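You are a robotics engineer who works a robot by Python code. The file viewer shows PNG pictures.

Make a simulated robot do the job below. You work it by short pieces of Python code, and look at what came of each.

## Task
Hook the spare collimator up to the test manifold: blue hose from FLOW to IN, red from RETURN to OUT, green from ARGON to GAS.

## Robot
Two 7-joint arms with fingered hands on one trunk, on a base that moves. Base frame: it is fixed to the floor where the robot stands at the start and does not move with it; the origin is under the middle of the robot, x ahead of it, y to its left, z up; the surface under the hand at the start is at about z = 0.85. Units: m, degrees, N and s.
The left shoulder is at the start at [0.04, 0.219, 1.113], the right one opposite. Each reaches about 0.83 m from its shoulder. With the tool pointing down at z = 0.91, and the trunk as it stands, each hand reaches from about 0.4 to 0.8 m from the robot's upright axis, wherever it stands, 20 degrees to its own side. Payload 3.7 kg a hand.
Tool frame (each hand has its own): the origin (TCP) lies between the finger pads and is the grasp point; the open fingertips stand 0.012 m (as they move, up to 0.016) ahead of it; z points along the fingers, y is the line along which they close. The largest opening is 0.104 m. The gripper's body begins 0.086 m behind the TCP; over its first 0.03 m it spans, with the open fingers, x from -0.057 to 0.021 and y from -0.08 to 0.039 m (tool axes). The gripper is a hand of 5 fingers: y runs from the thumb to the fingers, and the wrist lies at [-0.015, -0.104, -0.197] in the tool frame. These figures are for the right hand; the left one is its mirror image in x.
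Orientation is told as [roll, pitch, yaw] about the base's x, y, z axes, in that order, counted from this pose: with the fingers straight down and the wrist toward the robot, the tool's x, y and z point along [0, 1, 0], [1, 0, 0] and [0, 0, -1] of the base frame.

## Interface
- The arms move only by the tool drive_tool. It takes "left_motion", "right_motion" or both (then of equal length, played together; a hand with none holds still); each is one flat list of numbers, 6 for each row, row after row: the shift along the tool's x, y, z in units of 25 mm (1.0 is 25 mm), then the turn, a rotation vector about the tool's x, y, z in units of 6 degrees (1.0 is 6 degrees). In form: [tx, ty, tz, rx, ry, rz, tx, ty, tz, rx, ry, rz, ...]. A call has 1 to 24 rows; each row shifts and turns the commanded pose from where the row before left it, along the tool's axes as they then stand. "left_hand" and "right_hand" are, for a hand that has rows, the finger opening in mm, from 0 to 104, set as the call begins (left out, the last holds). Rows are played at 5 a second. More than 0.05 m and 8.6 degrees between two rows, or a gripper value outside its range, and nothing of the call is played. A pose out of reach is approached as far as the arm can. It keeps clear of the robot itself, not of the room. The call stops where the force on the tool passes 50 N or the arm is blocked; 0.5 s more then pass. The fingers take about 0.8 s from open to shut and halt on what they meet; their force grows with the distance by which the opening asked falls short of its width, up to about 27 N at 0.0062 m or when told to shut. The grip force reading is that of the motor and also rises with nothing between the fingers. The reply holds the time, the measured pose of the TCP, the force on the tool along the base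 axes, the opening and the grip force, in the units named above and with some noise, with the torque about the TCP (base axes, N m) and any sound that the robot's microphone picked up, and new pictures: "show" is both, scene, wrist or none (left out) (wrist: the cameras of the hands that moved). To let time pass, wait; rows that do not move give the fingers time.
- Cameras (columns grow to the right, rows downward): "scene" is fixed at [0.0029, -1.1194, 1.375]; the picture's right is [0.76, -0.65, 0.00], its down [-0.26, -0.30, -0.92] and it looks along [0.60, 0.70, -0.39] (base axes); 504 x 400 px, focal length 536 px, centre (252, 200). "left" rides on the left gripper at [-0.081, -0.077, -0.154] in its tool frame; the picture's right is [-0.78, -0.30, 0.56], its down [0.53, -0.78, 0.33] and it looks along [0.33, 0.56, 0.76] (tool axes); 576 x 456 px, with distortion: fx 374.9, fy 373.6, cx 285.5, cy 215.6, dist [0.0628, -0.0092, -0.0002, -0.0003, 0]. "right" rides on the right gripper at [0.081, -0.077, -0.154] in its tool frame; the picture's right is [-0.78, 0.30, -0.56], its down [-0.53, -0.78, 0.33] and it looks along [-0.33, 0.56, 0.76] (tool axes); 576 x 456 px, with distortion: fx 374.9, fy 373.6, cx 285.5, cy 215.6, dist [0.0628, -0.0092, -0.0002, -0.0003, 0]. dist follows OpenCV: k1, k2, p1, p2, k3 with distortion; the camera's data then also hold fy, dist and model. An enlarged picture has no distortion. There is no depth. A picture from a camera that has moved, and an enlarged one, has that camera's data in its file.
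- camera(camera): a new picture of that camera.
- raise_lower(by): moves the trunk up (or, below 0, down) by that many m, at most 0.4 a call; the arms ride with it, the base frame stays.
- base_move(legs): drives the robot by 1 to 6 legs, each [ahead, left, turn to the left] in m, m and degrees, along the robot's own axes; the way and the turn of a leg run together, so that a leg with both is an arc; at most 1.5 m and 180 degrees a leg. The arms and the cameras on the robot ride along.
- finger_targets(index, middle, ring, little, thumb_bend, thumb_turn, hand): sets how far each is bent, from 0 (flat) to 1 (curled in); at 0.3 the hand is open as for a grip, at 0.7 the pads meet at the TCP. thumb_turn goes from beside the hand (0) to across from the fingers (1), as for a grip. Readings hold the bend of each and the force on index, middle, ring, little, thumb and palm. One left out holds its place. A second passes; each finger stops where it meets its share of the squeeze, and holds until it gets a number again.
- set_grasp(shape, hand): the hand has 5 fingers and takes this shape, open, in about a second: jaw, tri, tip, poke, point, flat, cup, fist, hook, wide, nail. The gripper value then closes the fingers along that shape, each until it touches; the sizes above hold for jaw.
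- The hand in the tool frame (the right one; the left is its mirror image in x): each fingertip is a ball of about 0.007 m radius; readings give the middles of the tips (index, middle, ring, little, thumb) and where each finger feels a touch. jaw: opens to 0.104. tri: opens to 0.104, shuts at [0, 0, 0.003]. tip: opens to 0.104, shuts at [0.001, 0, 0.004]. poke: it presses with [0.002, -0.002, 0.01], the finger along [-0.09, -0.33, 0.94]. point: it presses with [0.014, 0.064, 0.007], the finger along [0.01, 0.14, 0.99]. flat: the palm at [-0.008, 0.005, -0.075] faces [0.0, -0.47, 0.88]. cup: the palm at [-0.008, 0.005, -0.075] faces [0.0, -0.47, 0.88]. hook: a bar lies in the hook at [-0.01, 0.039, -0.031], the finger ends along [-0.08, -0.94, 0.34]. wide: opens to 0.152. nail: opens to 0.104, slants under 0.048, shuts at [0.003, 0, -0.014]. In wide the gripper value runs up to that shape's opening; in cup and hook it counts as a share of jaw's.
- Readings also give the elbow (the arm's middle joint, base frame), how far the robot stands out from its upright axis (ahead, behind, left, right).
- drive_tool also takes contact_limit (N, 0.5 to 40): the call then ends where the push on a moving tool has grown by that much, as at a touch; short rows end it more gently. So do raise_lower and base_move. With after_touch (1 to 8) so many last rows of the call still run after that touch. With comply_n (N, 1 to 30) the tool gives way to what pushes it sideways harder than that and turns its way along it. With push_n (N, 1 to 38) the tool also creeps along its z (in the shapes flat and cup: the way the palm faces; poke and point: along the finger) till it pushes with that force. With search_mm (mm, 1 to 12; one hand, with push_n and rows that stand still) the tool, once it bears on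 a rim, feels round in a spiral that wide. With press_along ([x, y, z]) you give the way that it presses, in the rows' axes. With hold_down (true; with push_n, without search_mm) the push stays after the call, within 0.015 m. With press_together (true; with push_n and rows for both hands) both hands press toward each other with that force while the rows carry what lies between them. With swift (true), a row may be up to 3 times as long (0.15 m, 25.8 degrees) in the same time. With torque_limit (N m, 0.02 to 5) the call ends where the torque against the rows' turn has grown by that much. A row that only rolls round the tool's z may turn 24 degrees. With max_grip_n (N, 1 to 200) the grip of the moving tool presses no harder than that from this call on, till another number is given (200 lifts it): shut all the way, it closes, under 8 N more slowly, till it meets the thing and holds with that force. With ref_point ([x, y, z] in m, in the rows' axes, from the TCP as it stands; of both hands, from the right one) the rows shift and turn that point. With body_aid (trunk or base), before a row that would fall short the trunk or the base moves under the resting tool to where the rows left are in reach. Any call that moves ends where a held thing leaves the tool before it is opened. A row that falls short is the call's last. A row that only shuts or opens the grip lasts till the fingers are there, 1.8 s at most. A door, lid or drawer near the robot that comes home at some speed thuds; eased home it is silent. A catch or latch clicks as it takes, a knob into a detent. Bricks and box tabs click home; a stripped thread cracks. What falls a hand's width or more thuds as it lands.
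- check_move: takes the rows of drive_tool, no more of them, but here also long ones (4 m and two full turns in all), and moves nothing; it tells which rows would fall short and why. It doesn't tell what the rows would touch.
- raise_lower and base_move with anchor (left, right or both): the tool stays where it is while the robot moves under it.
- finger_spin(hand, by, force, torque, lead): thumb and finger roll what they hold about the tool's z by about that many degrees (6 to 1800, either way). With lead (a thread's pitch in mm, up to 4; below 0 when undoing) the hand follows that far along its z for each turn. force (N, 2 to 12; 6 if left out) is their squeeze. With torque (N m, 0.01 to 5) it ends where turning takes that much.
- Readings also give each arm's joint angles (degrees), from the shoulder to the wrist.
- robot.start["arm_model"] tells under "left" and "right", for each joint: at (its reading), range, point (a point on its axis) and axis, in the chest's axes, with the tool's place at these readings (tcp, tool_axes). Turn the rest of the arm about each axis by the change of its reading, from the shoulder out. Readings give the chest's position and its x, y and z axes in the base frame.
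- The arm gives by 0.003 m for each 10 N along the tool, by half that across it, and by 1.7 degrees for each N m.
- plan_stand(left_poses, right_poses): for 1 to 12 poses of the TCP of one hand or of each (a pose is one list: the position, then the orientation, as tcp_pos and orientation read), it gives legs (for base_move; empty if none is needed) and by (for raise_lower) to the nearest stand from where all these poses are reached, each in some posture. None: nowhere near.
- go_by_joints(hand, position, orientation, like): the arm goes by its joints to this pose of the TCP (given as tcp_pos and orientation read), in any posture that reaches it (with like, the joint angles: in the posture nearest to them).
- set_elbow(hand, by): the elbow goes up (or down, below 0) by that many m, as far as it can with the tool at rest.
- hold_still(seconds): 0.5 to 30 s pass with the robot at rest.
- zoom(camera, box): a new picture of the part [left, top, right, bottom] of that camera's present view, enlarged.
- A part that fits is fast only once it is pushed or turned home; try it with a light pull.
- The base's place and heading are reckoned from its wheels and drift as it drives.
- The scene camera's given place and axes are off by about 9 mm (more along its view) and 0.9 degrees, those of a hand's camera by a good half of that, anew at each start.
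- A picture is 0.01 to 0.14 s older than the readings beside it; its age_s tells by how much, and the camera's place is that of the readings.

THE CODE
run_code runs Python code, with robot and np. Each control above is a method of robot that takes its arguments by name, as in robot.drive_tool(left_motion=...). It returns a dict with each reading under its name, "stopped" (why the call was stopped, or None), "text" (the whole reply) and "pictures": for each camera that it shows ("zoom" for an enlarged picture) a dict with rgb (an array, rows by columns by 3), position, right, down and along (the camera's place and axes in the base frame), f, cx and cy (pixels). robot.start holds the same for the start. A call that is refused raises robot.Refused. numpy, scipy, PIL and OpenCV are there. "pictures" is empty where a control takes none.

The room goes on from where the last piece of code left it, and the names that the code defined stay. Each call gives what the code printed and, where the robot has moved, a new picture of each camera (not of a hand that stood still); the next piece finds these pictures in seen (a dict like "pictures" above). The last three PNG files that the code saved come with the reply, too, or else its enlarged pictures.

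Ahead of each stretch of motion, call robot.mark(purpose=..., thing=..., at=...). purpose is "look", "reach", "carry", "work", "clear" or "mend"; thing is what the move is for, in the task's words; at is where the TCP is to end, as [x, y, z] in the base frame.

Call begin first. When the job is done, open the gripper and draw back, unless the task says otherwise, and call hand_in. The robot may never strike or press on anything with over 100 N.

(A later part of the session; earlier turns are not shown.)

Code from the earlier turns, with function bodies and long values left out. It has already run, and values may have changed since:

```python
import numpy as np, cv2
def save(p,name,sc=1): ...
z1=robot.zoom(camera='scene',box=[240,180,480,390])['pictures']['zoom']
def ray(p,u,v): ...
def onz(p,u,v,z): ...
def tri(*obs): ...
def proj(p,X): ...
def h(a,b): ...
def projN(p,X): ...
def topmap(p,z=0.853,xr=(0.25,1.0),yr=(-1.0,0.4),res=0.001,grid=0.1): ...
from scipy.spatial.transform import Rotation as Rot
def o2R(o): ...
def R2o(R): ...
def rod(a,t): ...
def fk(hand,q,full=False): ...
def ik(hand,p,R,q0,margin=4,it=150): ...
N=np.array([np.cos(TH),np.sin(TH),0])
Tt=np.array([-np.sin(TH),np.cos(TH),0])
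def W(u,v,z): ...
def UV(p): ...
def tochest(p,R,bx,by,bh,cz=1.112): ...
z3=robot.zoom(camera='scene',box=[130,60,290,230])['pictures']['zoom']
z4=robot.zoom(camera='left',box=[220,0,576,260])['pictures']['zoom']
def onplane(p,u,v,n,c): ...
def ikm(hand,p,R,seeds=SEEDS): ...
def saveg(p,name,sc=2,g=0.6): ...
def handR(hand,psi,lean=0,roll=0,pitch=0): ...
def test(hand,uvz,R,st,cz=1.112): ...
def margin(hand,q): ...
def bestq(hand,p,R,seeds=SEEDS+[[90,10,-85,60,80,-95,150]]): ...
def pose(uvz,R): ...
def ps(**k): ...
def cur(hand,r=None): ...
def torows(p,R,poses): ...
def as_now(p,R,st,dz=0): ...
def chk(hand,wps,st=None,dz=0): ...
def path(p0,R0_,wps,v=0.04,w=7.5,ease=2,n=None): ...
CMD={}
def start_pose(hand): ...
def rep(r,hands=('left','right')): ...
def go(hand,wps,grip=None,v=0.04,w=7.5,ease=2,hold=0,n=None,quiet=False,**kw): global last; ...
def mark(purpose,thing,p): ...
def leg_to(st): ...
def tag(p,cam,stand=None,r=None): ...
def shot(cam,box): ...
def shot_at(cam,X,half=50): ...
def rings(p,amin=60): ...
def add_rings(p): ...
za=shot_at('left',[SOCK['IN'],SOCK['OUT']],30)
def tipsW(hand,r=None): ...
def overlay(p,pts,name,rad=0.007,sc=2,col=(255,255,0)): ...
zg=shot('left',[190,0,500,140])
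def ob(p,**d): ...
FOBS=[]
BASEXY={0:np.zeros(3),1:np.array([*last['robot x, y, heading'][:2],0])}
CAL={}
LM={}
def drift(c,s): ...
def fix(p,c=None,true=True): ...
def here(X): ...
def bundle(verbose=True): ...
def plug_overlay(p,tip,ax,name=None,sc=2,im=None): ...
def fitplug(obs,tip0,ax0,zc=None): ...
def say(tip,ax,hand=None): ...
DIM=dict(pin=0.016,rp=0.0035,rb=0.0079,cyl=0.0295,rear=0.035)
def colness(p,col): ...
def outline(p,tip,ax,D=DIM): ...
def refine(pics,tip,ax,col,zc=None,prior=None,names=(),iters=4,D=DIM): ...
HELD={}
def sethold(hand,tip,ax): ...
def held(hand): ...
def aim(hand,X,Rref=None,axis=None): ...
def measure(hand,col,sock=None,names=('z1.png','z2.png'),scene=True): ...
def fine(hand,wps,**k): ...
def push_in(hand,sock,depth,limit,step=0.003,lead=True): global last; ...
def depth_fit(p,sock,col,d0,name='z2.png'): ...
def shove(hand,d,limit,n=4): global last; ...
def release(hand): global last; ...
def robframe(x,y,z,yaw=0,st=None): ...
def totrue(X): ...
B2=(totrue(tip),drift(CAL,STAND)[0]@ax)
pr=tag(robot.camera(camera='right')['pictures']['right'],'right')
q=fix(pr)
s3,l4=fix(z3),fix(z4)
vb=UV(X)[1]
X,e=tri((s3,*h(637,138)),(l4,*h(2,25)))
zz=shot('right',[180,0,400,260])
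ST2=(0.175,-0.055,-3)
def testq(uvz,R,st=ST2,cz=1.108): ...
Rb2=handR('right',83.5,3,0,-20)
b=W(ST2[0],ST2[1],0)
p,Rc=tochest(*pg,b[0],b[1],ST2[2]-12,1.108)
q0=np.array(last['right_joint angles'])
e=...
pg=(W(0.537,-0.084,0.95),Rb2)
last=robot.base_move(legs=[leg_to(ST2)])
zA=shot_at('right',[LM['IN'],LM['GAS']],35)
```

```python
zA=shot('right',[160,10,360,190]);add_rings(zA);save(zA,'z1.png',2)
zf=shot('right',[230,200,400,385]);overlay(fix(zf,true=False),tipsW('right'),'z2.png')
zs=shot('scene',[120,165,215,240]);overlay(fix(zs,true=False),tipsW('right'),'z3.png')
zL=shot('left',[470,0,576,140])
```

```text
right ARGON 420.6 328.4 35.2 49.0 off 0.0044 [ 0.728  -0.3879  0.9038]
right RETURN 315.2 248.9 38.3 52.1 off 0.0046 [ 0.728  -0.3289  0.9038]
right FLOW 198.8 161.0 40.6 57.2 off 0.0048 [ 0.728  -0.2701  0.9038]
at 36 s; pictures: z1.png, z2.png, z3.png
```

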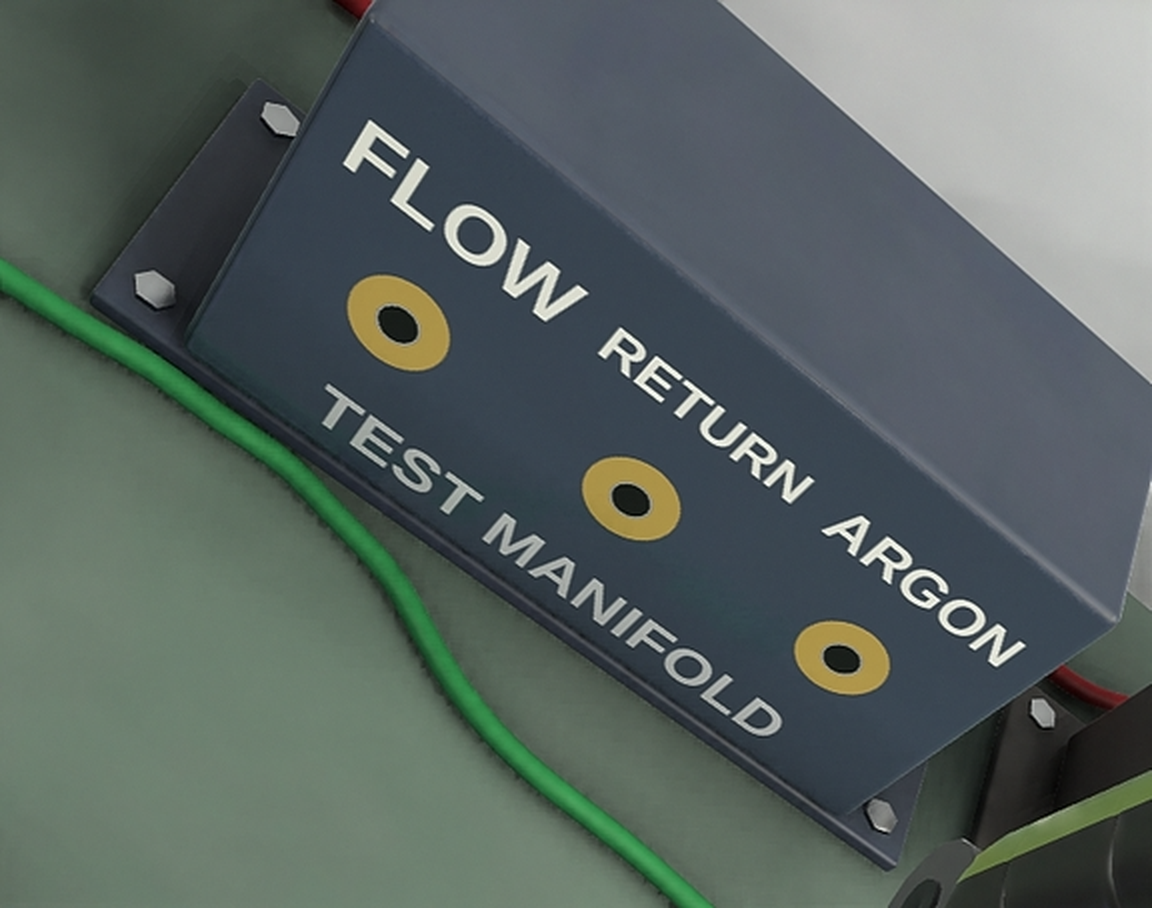

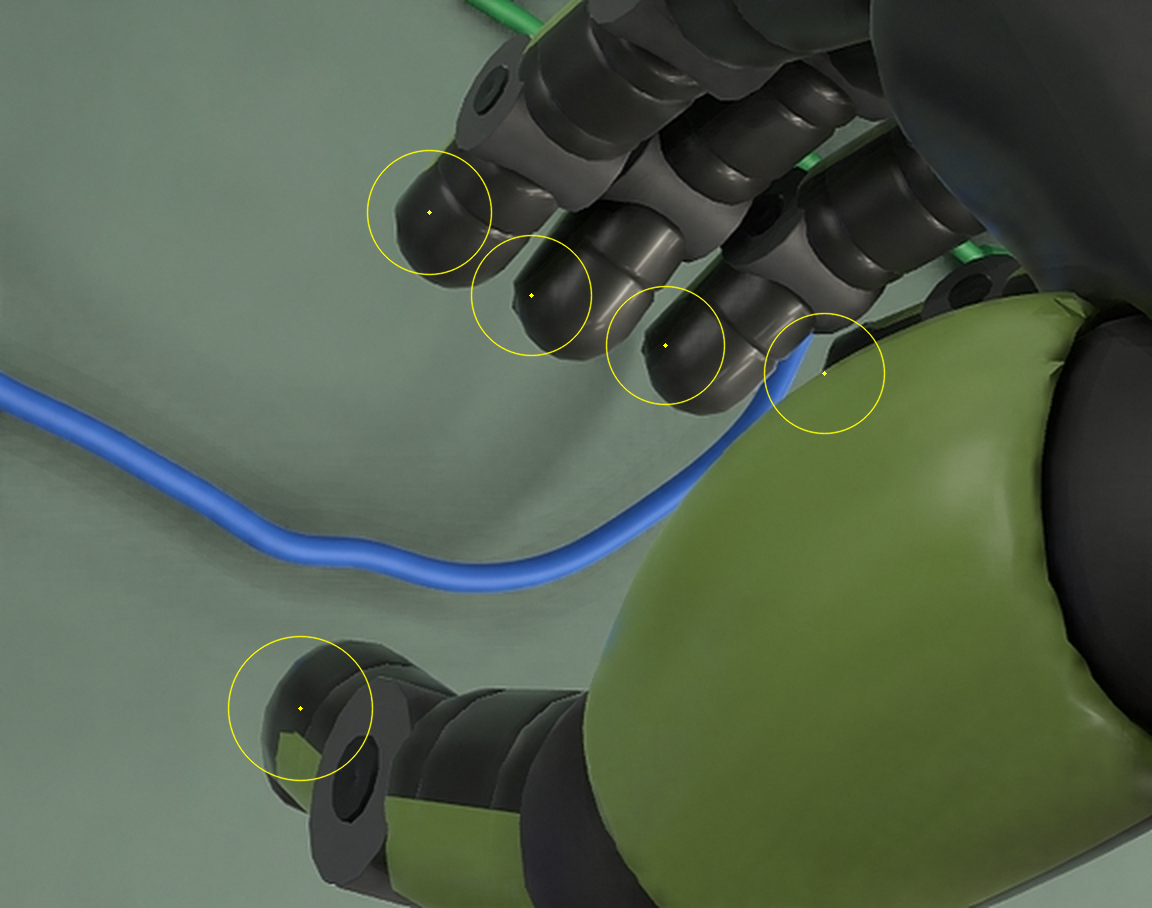

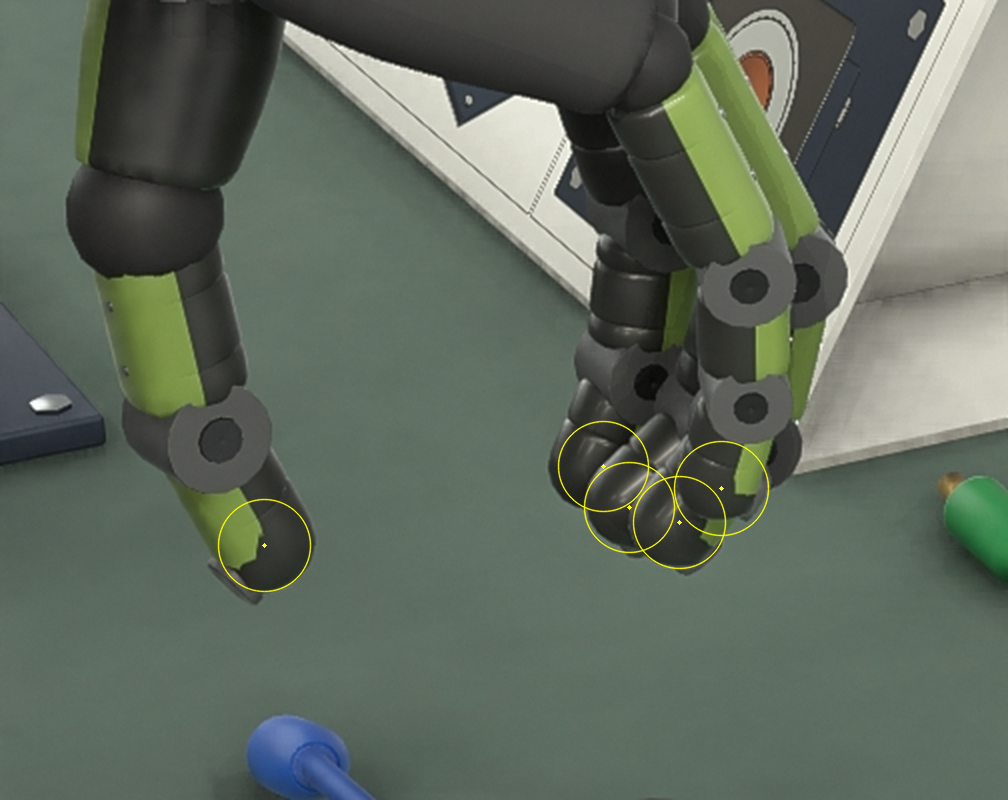

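```python
p,R=cur('right');ft=np.array(last['right_fingertips']);ft[:,0]=[0.0060,-0.0107,-0.0275,-0.0424,0.0];ft[:,2]=[0.0038,0.0037,0.0003,-0.012,0.0027];print(ft)
tw=p+ft@R.T
for i,uv in ((0,(458,227)),(1,(577,299)),(2,(705,355)),(4,(338,720))):FOBS.append((zf,tw[i],2,*h(*uv)))
for i,uv in ((0,(594,462)),(4,(268,544))):FOBS.append((zs,tw[i],2,*h(*uv)))
ob(zA,boltF=(154,287),boltB=(279,117))
bundle()
tipB=here(B2[0]);axB=drift(CAL,2)[0].T@B2[1];say(tipB,axB)
def grasp_pose(tip,ax,back=0.0335,deep=0.003,lean=3,roll=0):
    a=UV(ax);R=handR('right',np.degrees(np.arctan2(a[1],a[0])),lean,roll,np.degrees(np.arcsin(a[2])))
    return tip-back*ax-deep*R[:,2],R
gp,gR=grasp_pose(tipB,axB)
pre=gp-0.08*gR[:,2]
last=robot.go_by_joints(hand='right',position=[float(x) for x in pre],orientation=[float(x) for x in R2o(gR)],like=[109,8,-99,120,75,-103,108]);CMD.clear()
rep(last,('right',));print(UV(pre))
zB=shot_at('right',[tipB+0.01*axB,tipB-0.06*axB],35);zC=shot('scene',[115,200,185,270])
tipB,axB=refine([fix(zB,true=False),fix(zC,true=False)],tipB,axB,'blue',names=('z1.png','z2.png'));say(tipB,axB,'right')
```

```text
[[ 0.006   0.0276  0.0038]
 [-0.0107  0.026   0.0037]
 [-0.0275  0.0281  0.0003]
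 [-0.0424  0.0299 -0.012 ]
 [ 0.     -0.0281  0.0027]]
  res right 0 rL_rear [-2.1 -0.2]
  res right 0 gL_rear [-1.4  0.6]
  res right 0 bR_tip [ 1.6 -0. ]
  res right 0 bR_sh [1.4 0.4]
  res right 0 gL_rear [ 0.9 -0.9]
  res left 1 gR_tip [-0.3  1.2]
  res tip scene [-0.2 -1.3]
  res tip right [-1.1  0.6]
  res tip scene [-1.2 -0.3]
cost 24.00668674336332 189 plug z 0.8580878835637653
left [-3.3  4.7  1.8] [ 0.02 -0.06  0.31]
right [-3.4 -1.  -2.6] [0.36 0.05 0.02]
scene [-3.  -4.2 -9.1] [0.36 0.39 0.29]
1 [-3.8  1.5  3.4] []
2 [-5.8  1.9  4.8] []
ARGON [ 0.7337 -0.3849  0.9004]
FLOW [ 0.7338 -0.2649  0.9004]
GAS [ 0.7334 -0.5741  0.9003]
IN [ 0.7335 -0.5142  0.9003]
OUT [ 0.7334 -0.6339  0.9003]
RETURN [ 0.7338 -0.3249  0.9004]
bR_rear [ 0.6202 -0.0487  0.8581]
bR_sh [ 0.6208 -0.0838  0.858 ]
bR_tip [ 0.6208 -0.0992  0.8581]
boltB [ 0.8161 -0.2202  0.8548]
boltF [ 0.7459 -0.22    0.855 ]
gL_rear [ 0.7185 -0.0688  0.8581]
gL_tip [ 0.7201 -0.0188  0.858 ]
gR_sh [ 0.7017 -0.613   0.858 ]
gR_tip [ 0.701  -0.6273  0.8582]
rL_rear [ 0.8551 -0.0846  0.8581]
rL_tip [ 0.8559 -0.0345  0.8581]
tip [ 0.5446 -0.0646  0.8552] heading 83.4 pitch -20.2
t 40.8 stopped None
right uvz [ 0.5441 -0.0706  0.9463] ori [-17.2, 0.3, -18.6] F(uvz) [-0.1  0.3  0.1] grip 0.04 0.1 
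   q [110.6, 6.3, -100.8, 118.7, 76.3, -101.9, 108.0] elbow [ 0.5021 -0.2937  1.2207] ff [0.0, 0.0, 0.0, 0.0, 0.0, 0.0]
[ 0.5438 -0.0715  0.946 ]
edges [53, 39] median res mm 0.08
tip [ 0.544  -0.063   0.8542] heading 83.2 pitch -20.0
  in tool [34.4 -0.5 85.7] [0.999 0.005 0.049]
at 41 s; pictures: scene, right, z1.png, z2.png
```

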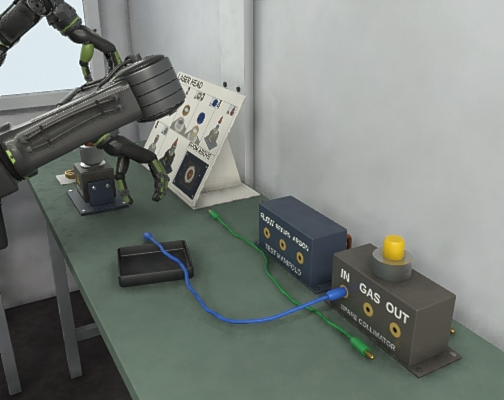

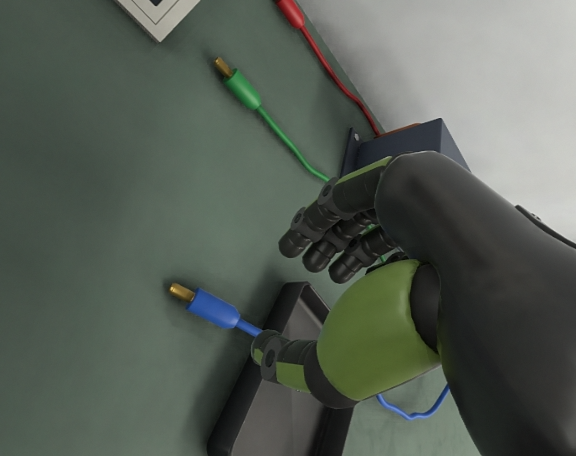

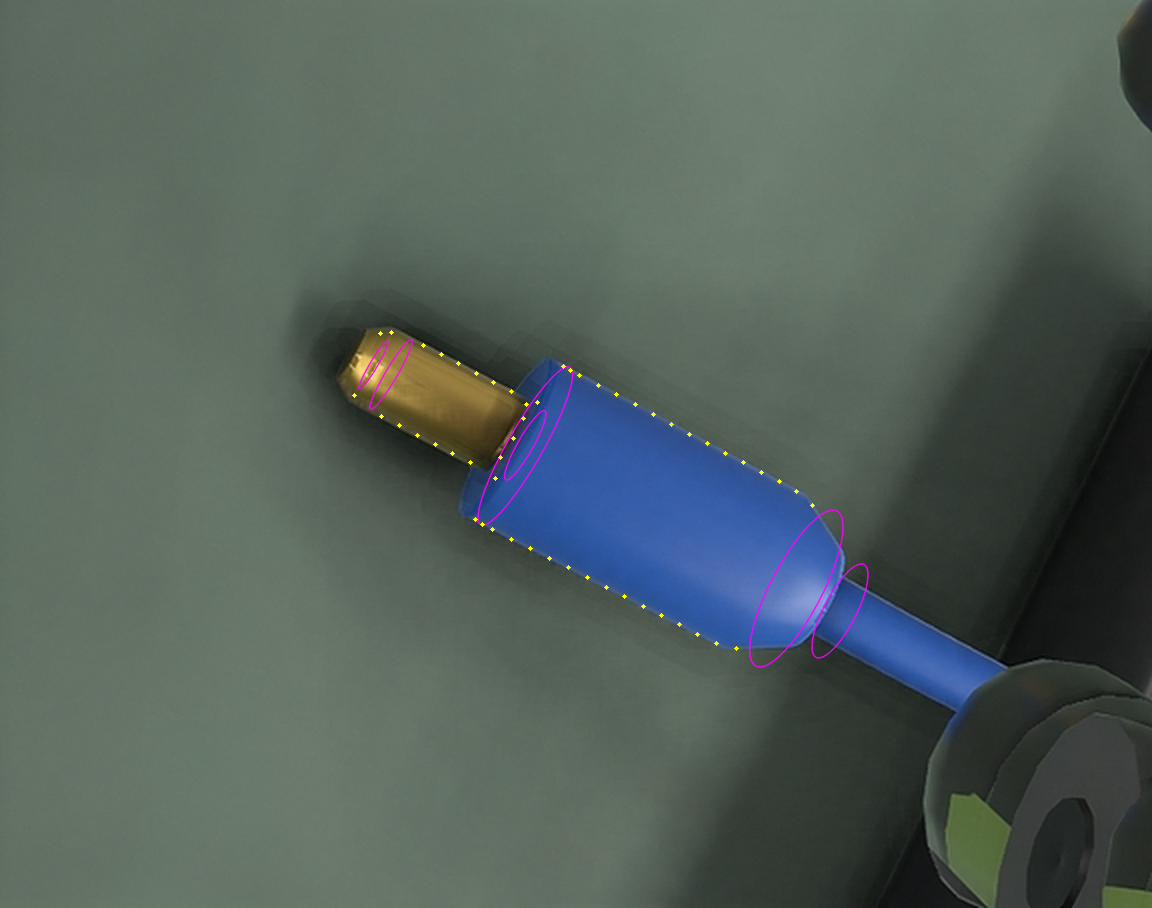

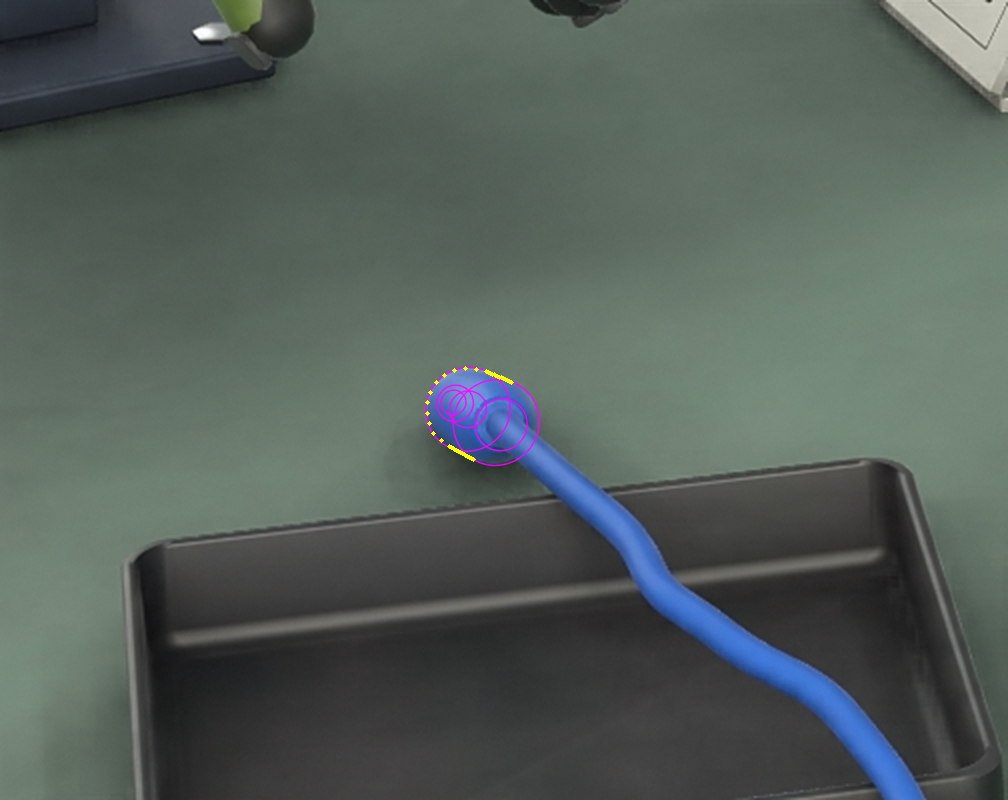

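```python
DIM.update(cyl=0.027)
tipB,axB=refine([fix(zB,true=False),fix(zC,true=False)],tipB+0.0025*axB,axB,'blue');say(tipB,axB,'right')
gp,gR=grasp_pose(tipB,axB,back=0.033,deep=0.0025);print(UV(gp))
fine('right',[(gp,gR)],v=0.025,grip=34)
p,R=cur('right');print('plug tip in tool',(R.T@(tipB-p)*1000).round(1),[round(x[2],4) for x in tipsW('right')])
zB=shot_at('right',[tipB+0.01*axB,tipB-0.06*axB],35);zC=shot('scene',[115,200,185,270])
tipB,axB=refine([fix(zB,true=False),fix(zC,true=False)],tipB,axB,'blue',names=('z1.png','z2.png'));say(tipB,axB,'right')
```

```text
edges [69, 39] median res mm 0.06
tip [ 0.5443 -0.0612  0.8533] heading 83.1 pitch -20.3
  in tool [36.5 -0.4 86. ] [0.999 0.007 0.054]
[ 0.5407 -0.0912  0.8672]
t 42.4 stopped None
right uvz [ 0.5391 -0.0916  0.8659] ori [-17.2, -0.2, -18.9] F(uvz) [-0.4  0.1  0.2] grip 0.0337 0.2 
   q [102.5, 6.3, -111.3, 121.7, 65.0, -98.5, 115.5] elbow [ 0.5143 -0.295   1.1729] ff [0.1, 0.0, 0.1, 0.0, 0.0, 0.0]
   right joints allow a turn about the tool's z of [80.0, -260.0]
   rows 6 err mm [-1.5 -0.4 -1.3] deg [ 0.  -0.2  0. ]
plug tip in tool [33.1  1.4  2.9] [np.float64(0.8604), np.float64(0.8659), np.float64(0.8739), np.float64(0.8902), np.float64(0.8633)]
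edges [67, 27] median res mm 0.11
tip [ 0.5422 -0.0581  0.8547] heading 84.3 pitch -18.7
  in tool [35.5 -1.   0.8] [ 0.999 -0.02   0.026]
at 42 s; pictures: scene, right, z1.png, z2.png
```

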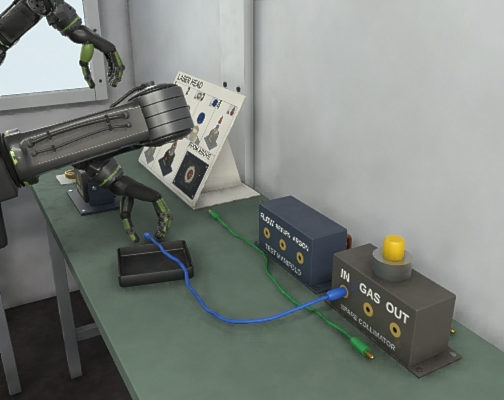

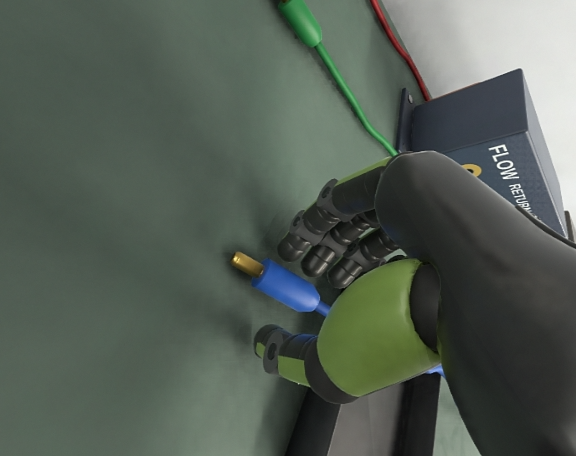

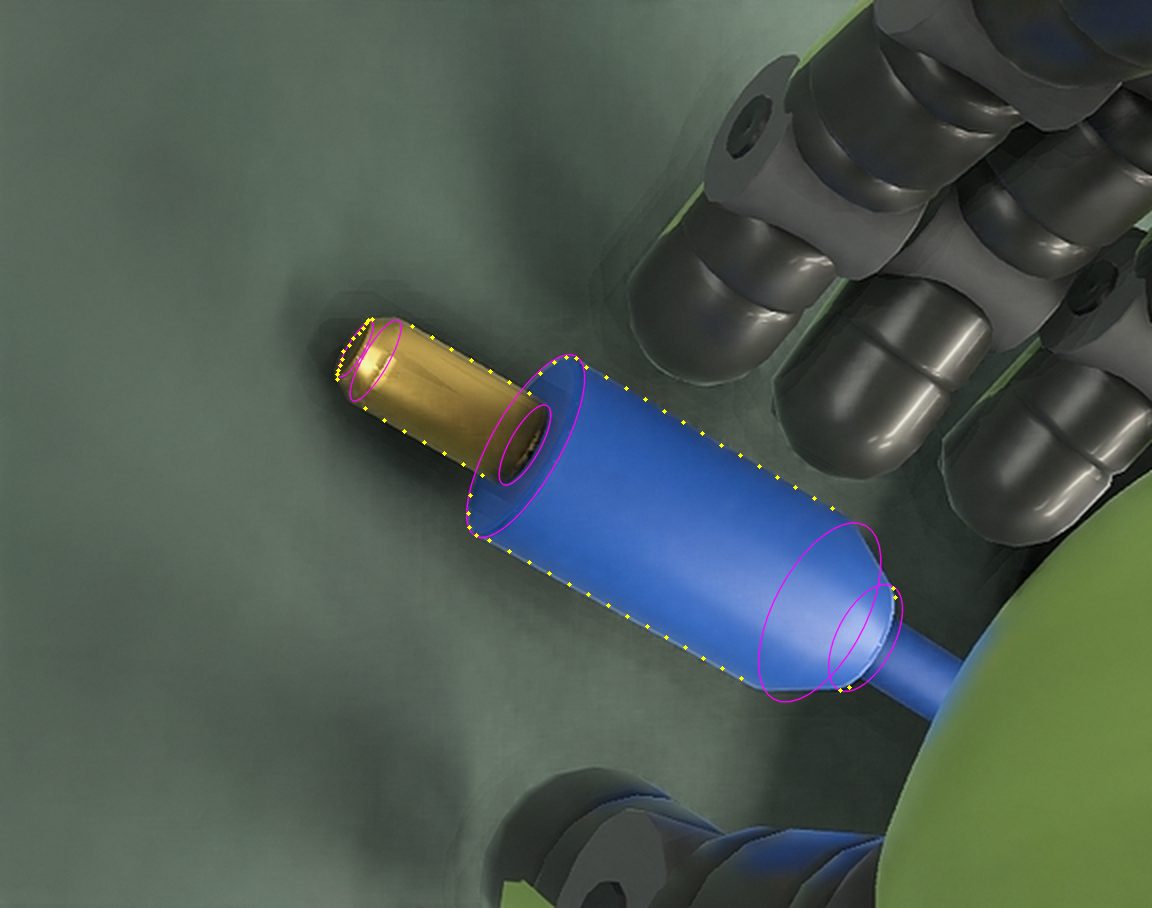

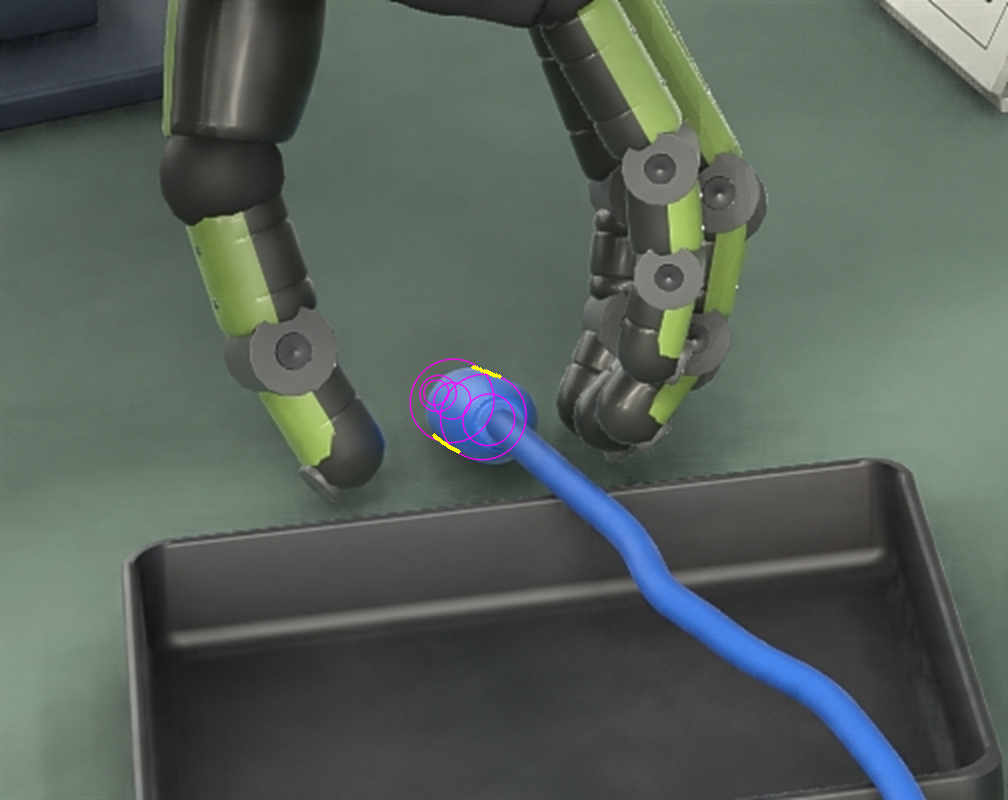

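```python
last=robot.drive_tool(right_motion=[0.05,0,0,0,0,0, 0,0,0,0,0,0],right_hand=0);rep(last,('right',));print(last['right_fingertips'])
HELD['right']=(np.array([0.033,0,0.004]),np.array([0.999,0,0.05])/np.linalg.norm([0.999,0,0.05]))
ps_=measure('right','blue')
```

```text
t 43.2 stopped None
right uvz [ 0.5407 -0.0911  0.8667] ori [-17.2, -0.2, -18.9] F(uvz) [ 0.5  0.6 -0.4] grip 0.0168 0.0 
   q [102.5, 6.2, -111.3, 121.4, 65.0, -98.4, 115.4] elbow [ 0.5161 -0.294   1.1745] ff [0.0, 0.4, 0.0, 0.0, 0.4, 0.0]
   right_touch [None, [-0.0104, 0.0086, 0.0024], None, None, [0.0011, -0.0087, 0.0031]]
   right joints allow a turn about the tool's z of [80.0, -260.0]
[[0.0065, 0.0162, 0.0043], [-0.0109, 0.0141, 0.0038], [-0.0262, 0.014, 0.0006], [-0.0428, 0.0178, -0.0123], [0.0002, -0.0155, 0.003]]
edges [64, 29] median res mm 0.11
tip [ 0.5393 -0.0582  0.8533] heading 86.5 pitch -18.1
  in tool [34.9 -5.4  3.2] [ 0.998 -0.058  0.017]
at 43 s; pictures: scene, right, z1.png, z2.png
```

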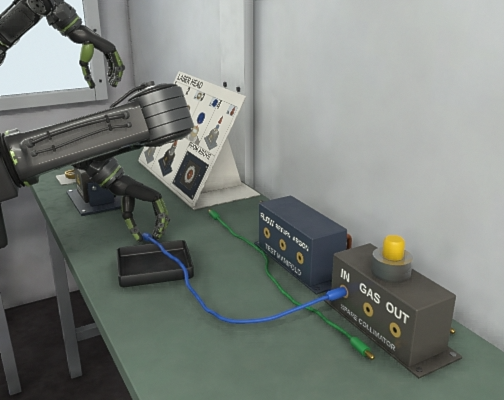

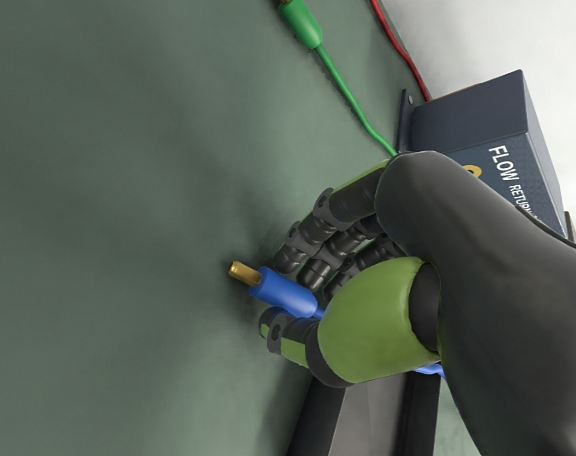

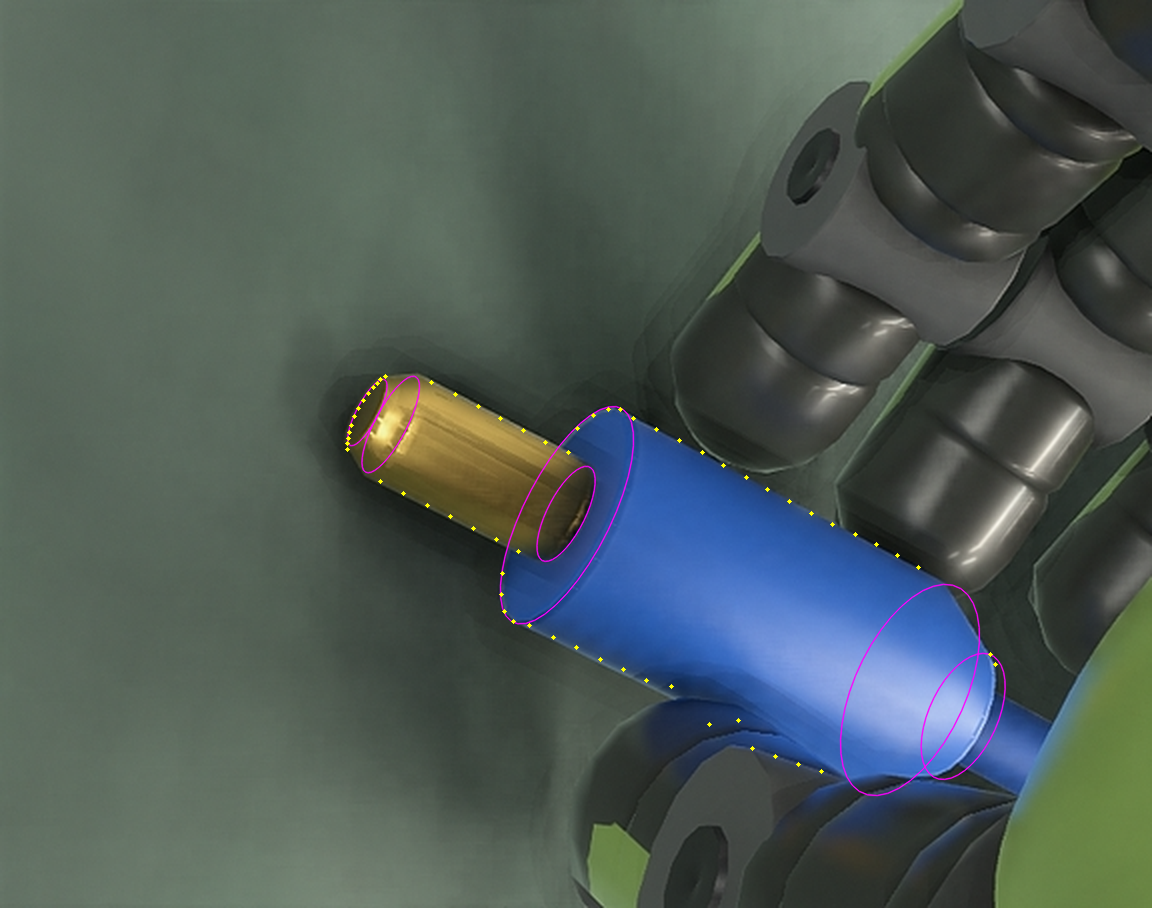

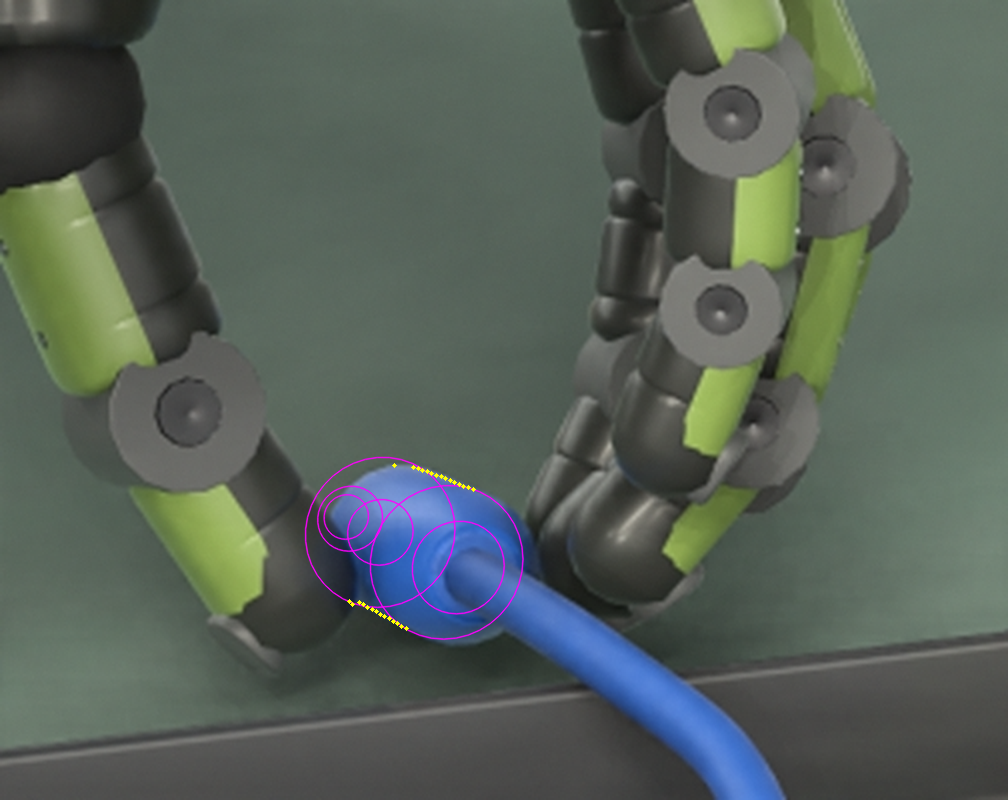

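```python
last=robot.hold_still(seconds=0.5);rep(last,('right',));print(last['right_fingertips'],last['right_bend'])
zB=shot('right',[205,205,375,350]);overlay(fix(zB,true=False),tipsW('right'),'z1.png')
zC=shot('scene',[115,200,185,270]);overlay(fix(zC,true=False),tipsW('right'),'z2.png')
```

```text
t 43.7 stopped None
right uvz [ 0.5407 -0.0911  0.8668] ori [-17.2, -0.2, -18.9] F(uvz) [ 0.3  0.5 -0.8] grip 0.0107 26.6 
   q [102.5, 6.2, -111.3, 121.5, 65.0, -98.4, 115.4] elbow [ 0.5161 -0.294   1.1745] ff [2.0, 1.5, 0.0, 0.0, 3.8, 0.0]
   left_mean force [-0.2, -0.28, 0.16]
   right_mean force [0.29, 0.03, -0.07]
   right_touch [[0.0057, 0.0075, 0.0043], [-0.0103, 0.0053, 0.0045], None, None, [0.0003, -0.0088, 0.0037]]
[[0.0053, 0.0124, 0.0043], [-0.0109, 0.012, 0.004], [-0.0277, 0.0073, 0.0012], [-0.0431, 0.0082, -0.012], [0.0012, -0.0158, 0.0035]] [0.66, 0.66, 0.7, 0.7, 0.65, 1.0]
at 44 s; pictures: scene, right, z1.png, z2.png
```

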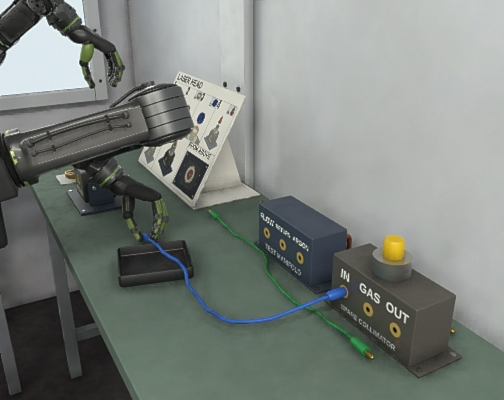

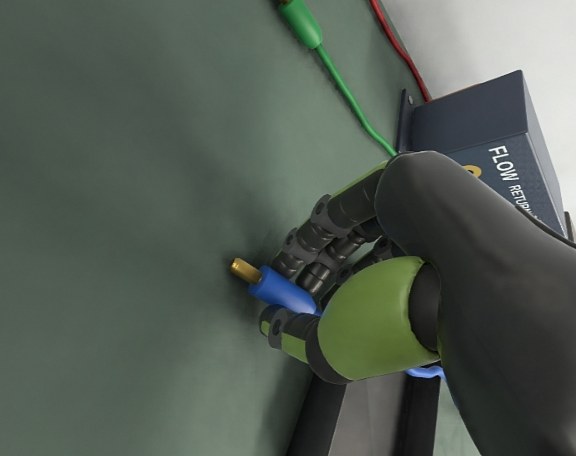

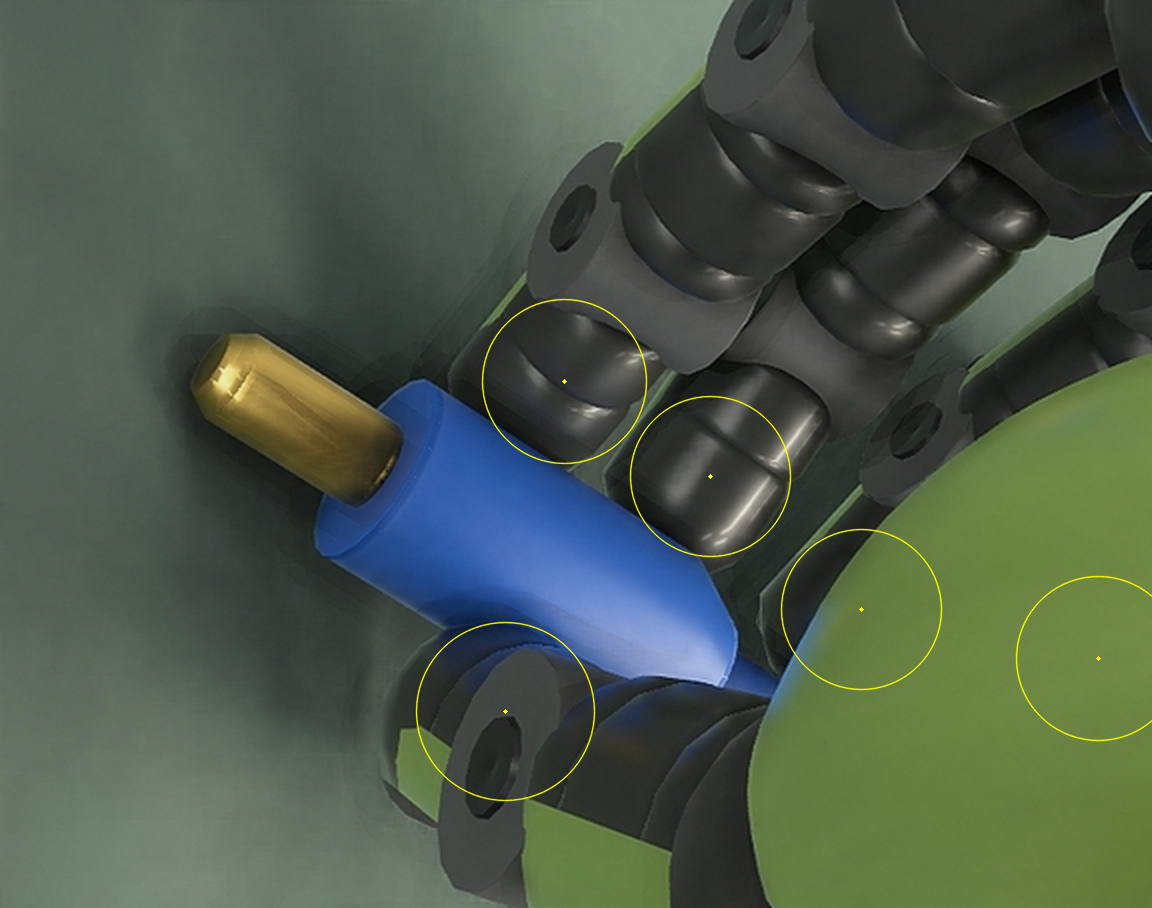

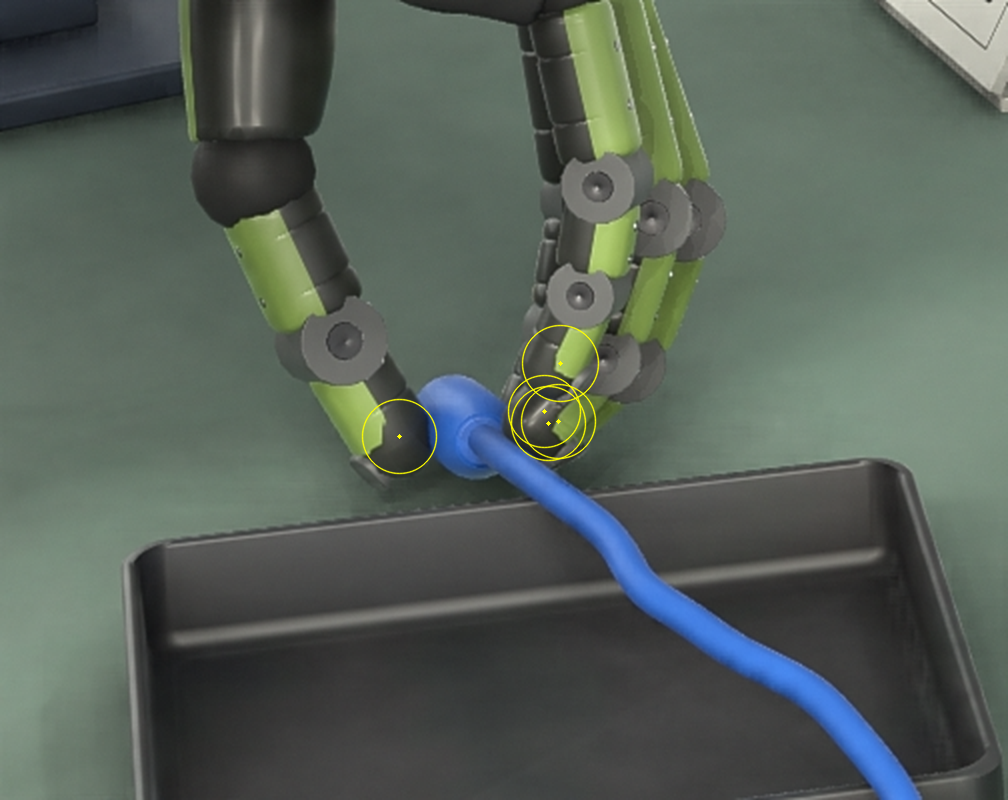

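```python
r=robot.zoom(camera='right',box=[205,205,375,350]);print(r.keys())
p,R=cur('right');A=np.stack([zB['right'],zB['down'],zB['along']],1)
CT={'right':(R.T@(zB['position']-p),R.T@A)};print(CT['right'])
def toolfrom(pic):
    A=np.stack([pic['right'],pic['down'],pic['along']],1);R=A@CT[pic['cam']][1].T
    return pic['position']-R@CT[pic['cam']][0],R
p2,R2=toolfrom(zf);print('stale reading off by',(UV(p2-zf['tcp'][0])*1000).round(1),np.degrees(Rot.from_matrix(R2@zf['tcp'][1].T).as_rotvec()))
tw=p2+ft@R2.T
FOBS[:]=[o for o in FOBS if o[2]!=2]
for i,uv in ((0,(458,227)),(1,(577,299)),(2,(705,355)),(4,(338,720))):FOBS.append((zf,tw[i],2,*h(*uv)))
for i,uv in ((0,(594,462)),(4,(268,544))):FOBS.append((zs,tw[i],2,*h(*uv)))
bundle()
overlay(fix(zB,true=False),tipsW('right'),'z1.png')
ps_=measure('right','blue',names=('z2.png','z3.png'))
```

```text
dict_keys(['stopped', 'text', '3.14 times; it has an f, cx and cy of its own', 'pictures'])
(array([ 0.0825, -0.077 , -0.1548]), array([[-0.7771, -0.5331, -0.3346],
       [ 0.2956, -0.7785,  0.5537],
       [-0.5556,  0.3314,  0.7626]]))
stale reading off by [ 1.6 -1.2  2.1] [-0.1541 -0.1361  0.1579]
  res right 0 rL_rear [-1.6 -0.4]
  res right 0 gL_rear [-1.   0.7]
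  res left 1 gR_tip [-0.4  1.4]
cost 20.76283219080292 189 plug z 0.8582891263050536
left [-3.   4.9  1.7] [ 0.07 -0.11  0.22]
right [-0.3 -2.6 -2.6] [ 0.28 -0.17 -0.11]
scene [-2.  -8.6 -9.9] [0.16 0.4  0.41]
1 [-2.7  1.6  3.1] []
2 [-6.4  2.5  5. ] []
ARGON [ 0.7355 -0.3855  0.9008]
FLOW [ 0.7357 -0.2656  0.9008]
GAS [ 0.7354 -0.5746  0.9007]
IN [ 0.7354 -0.5148  0.9007]
OUT [ 0.7355 -0.6345  0.9007]
RETURN [ 0.7356 -0.3256  0.9008]
bR_rear [ 0.6219 -0.0494  0.8583]
bR_sh [ 0.6225 -0.0843  0.8583]
bR_tip [ 0.6225 -0.0998  0.8584]
boltB [ 0.8178 -0.2206  0.8552]
boltF [ 0.7477 -0.2204  0.8553]
gL_rear [ 0.7203 -0.0694  0.8582]
gL_tip [ 0.7218 -0.0193  0.8583]
gR_sh [ 0.7038 -0.6134  0.8583]
gR_tip [ 0.703  -0.6277  0.8584]
rL_rear [ 0.8568 -0.0849  0.8583]
rL_tip [ 0.8577 -0.0349  0.8583]
edges [60, 41] median res mm 0.14
tip [ 0.5439 -0.0611  0.8535] heading 82.2 pitch -16.5
  in tool [32.7 -0.5  3.8] [ 1.     0.015 -0.012]
at 44 s; pictures: z1.png, z2.png, z3.png
```

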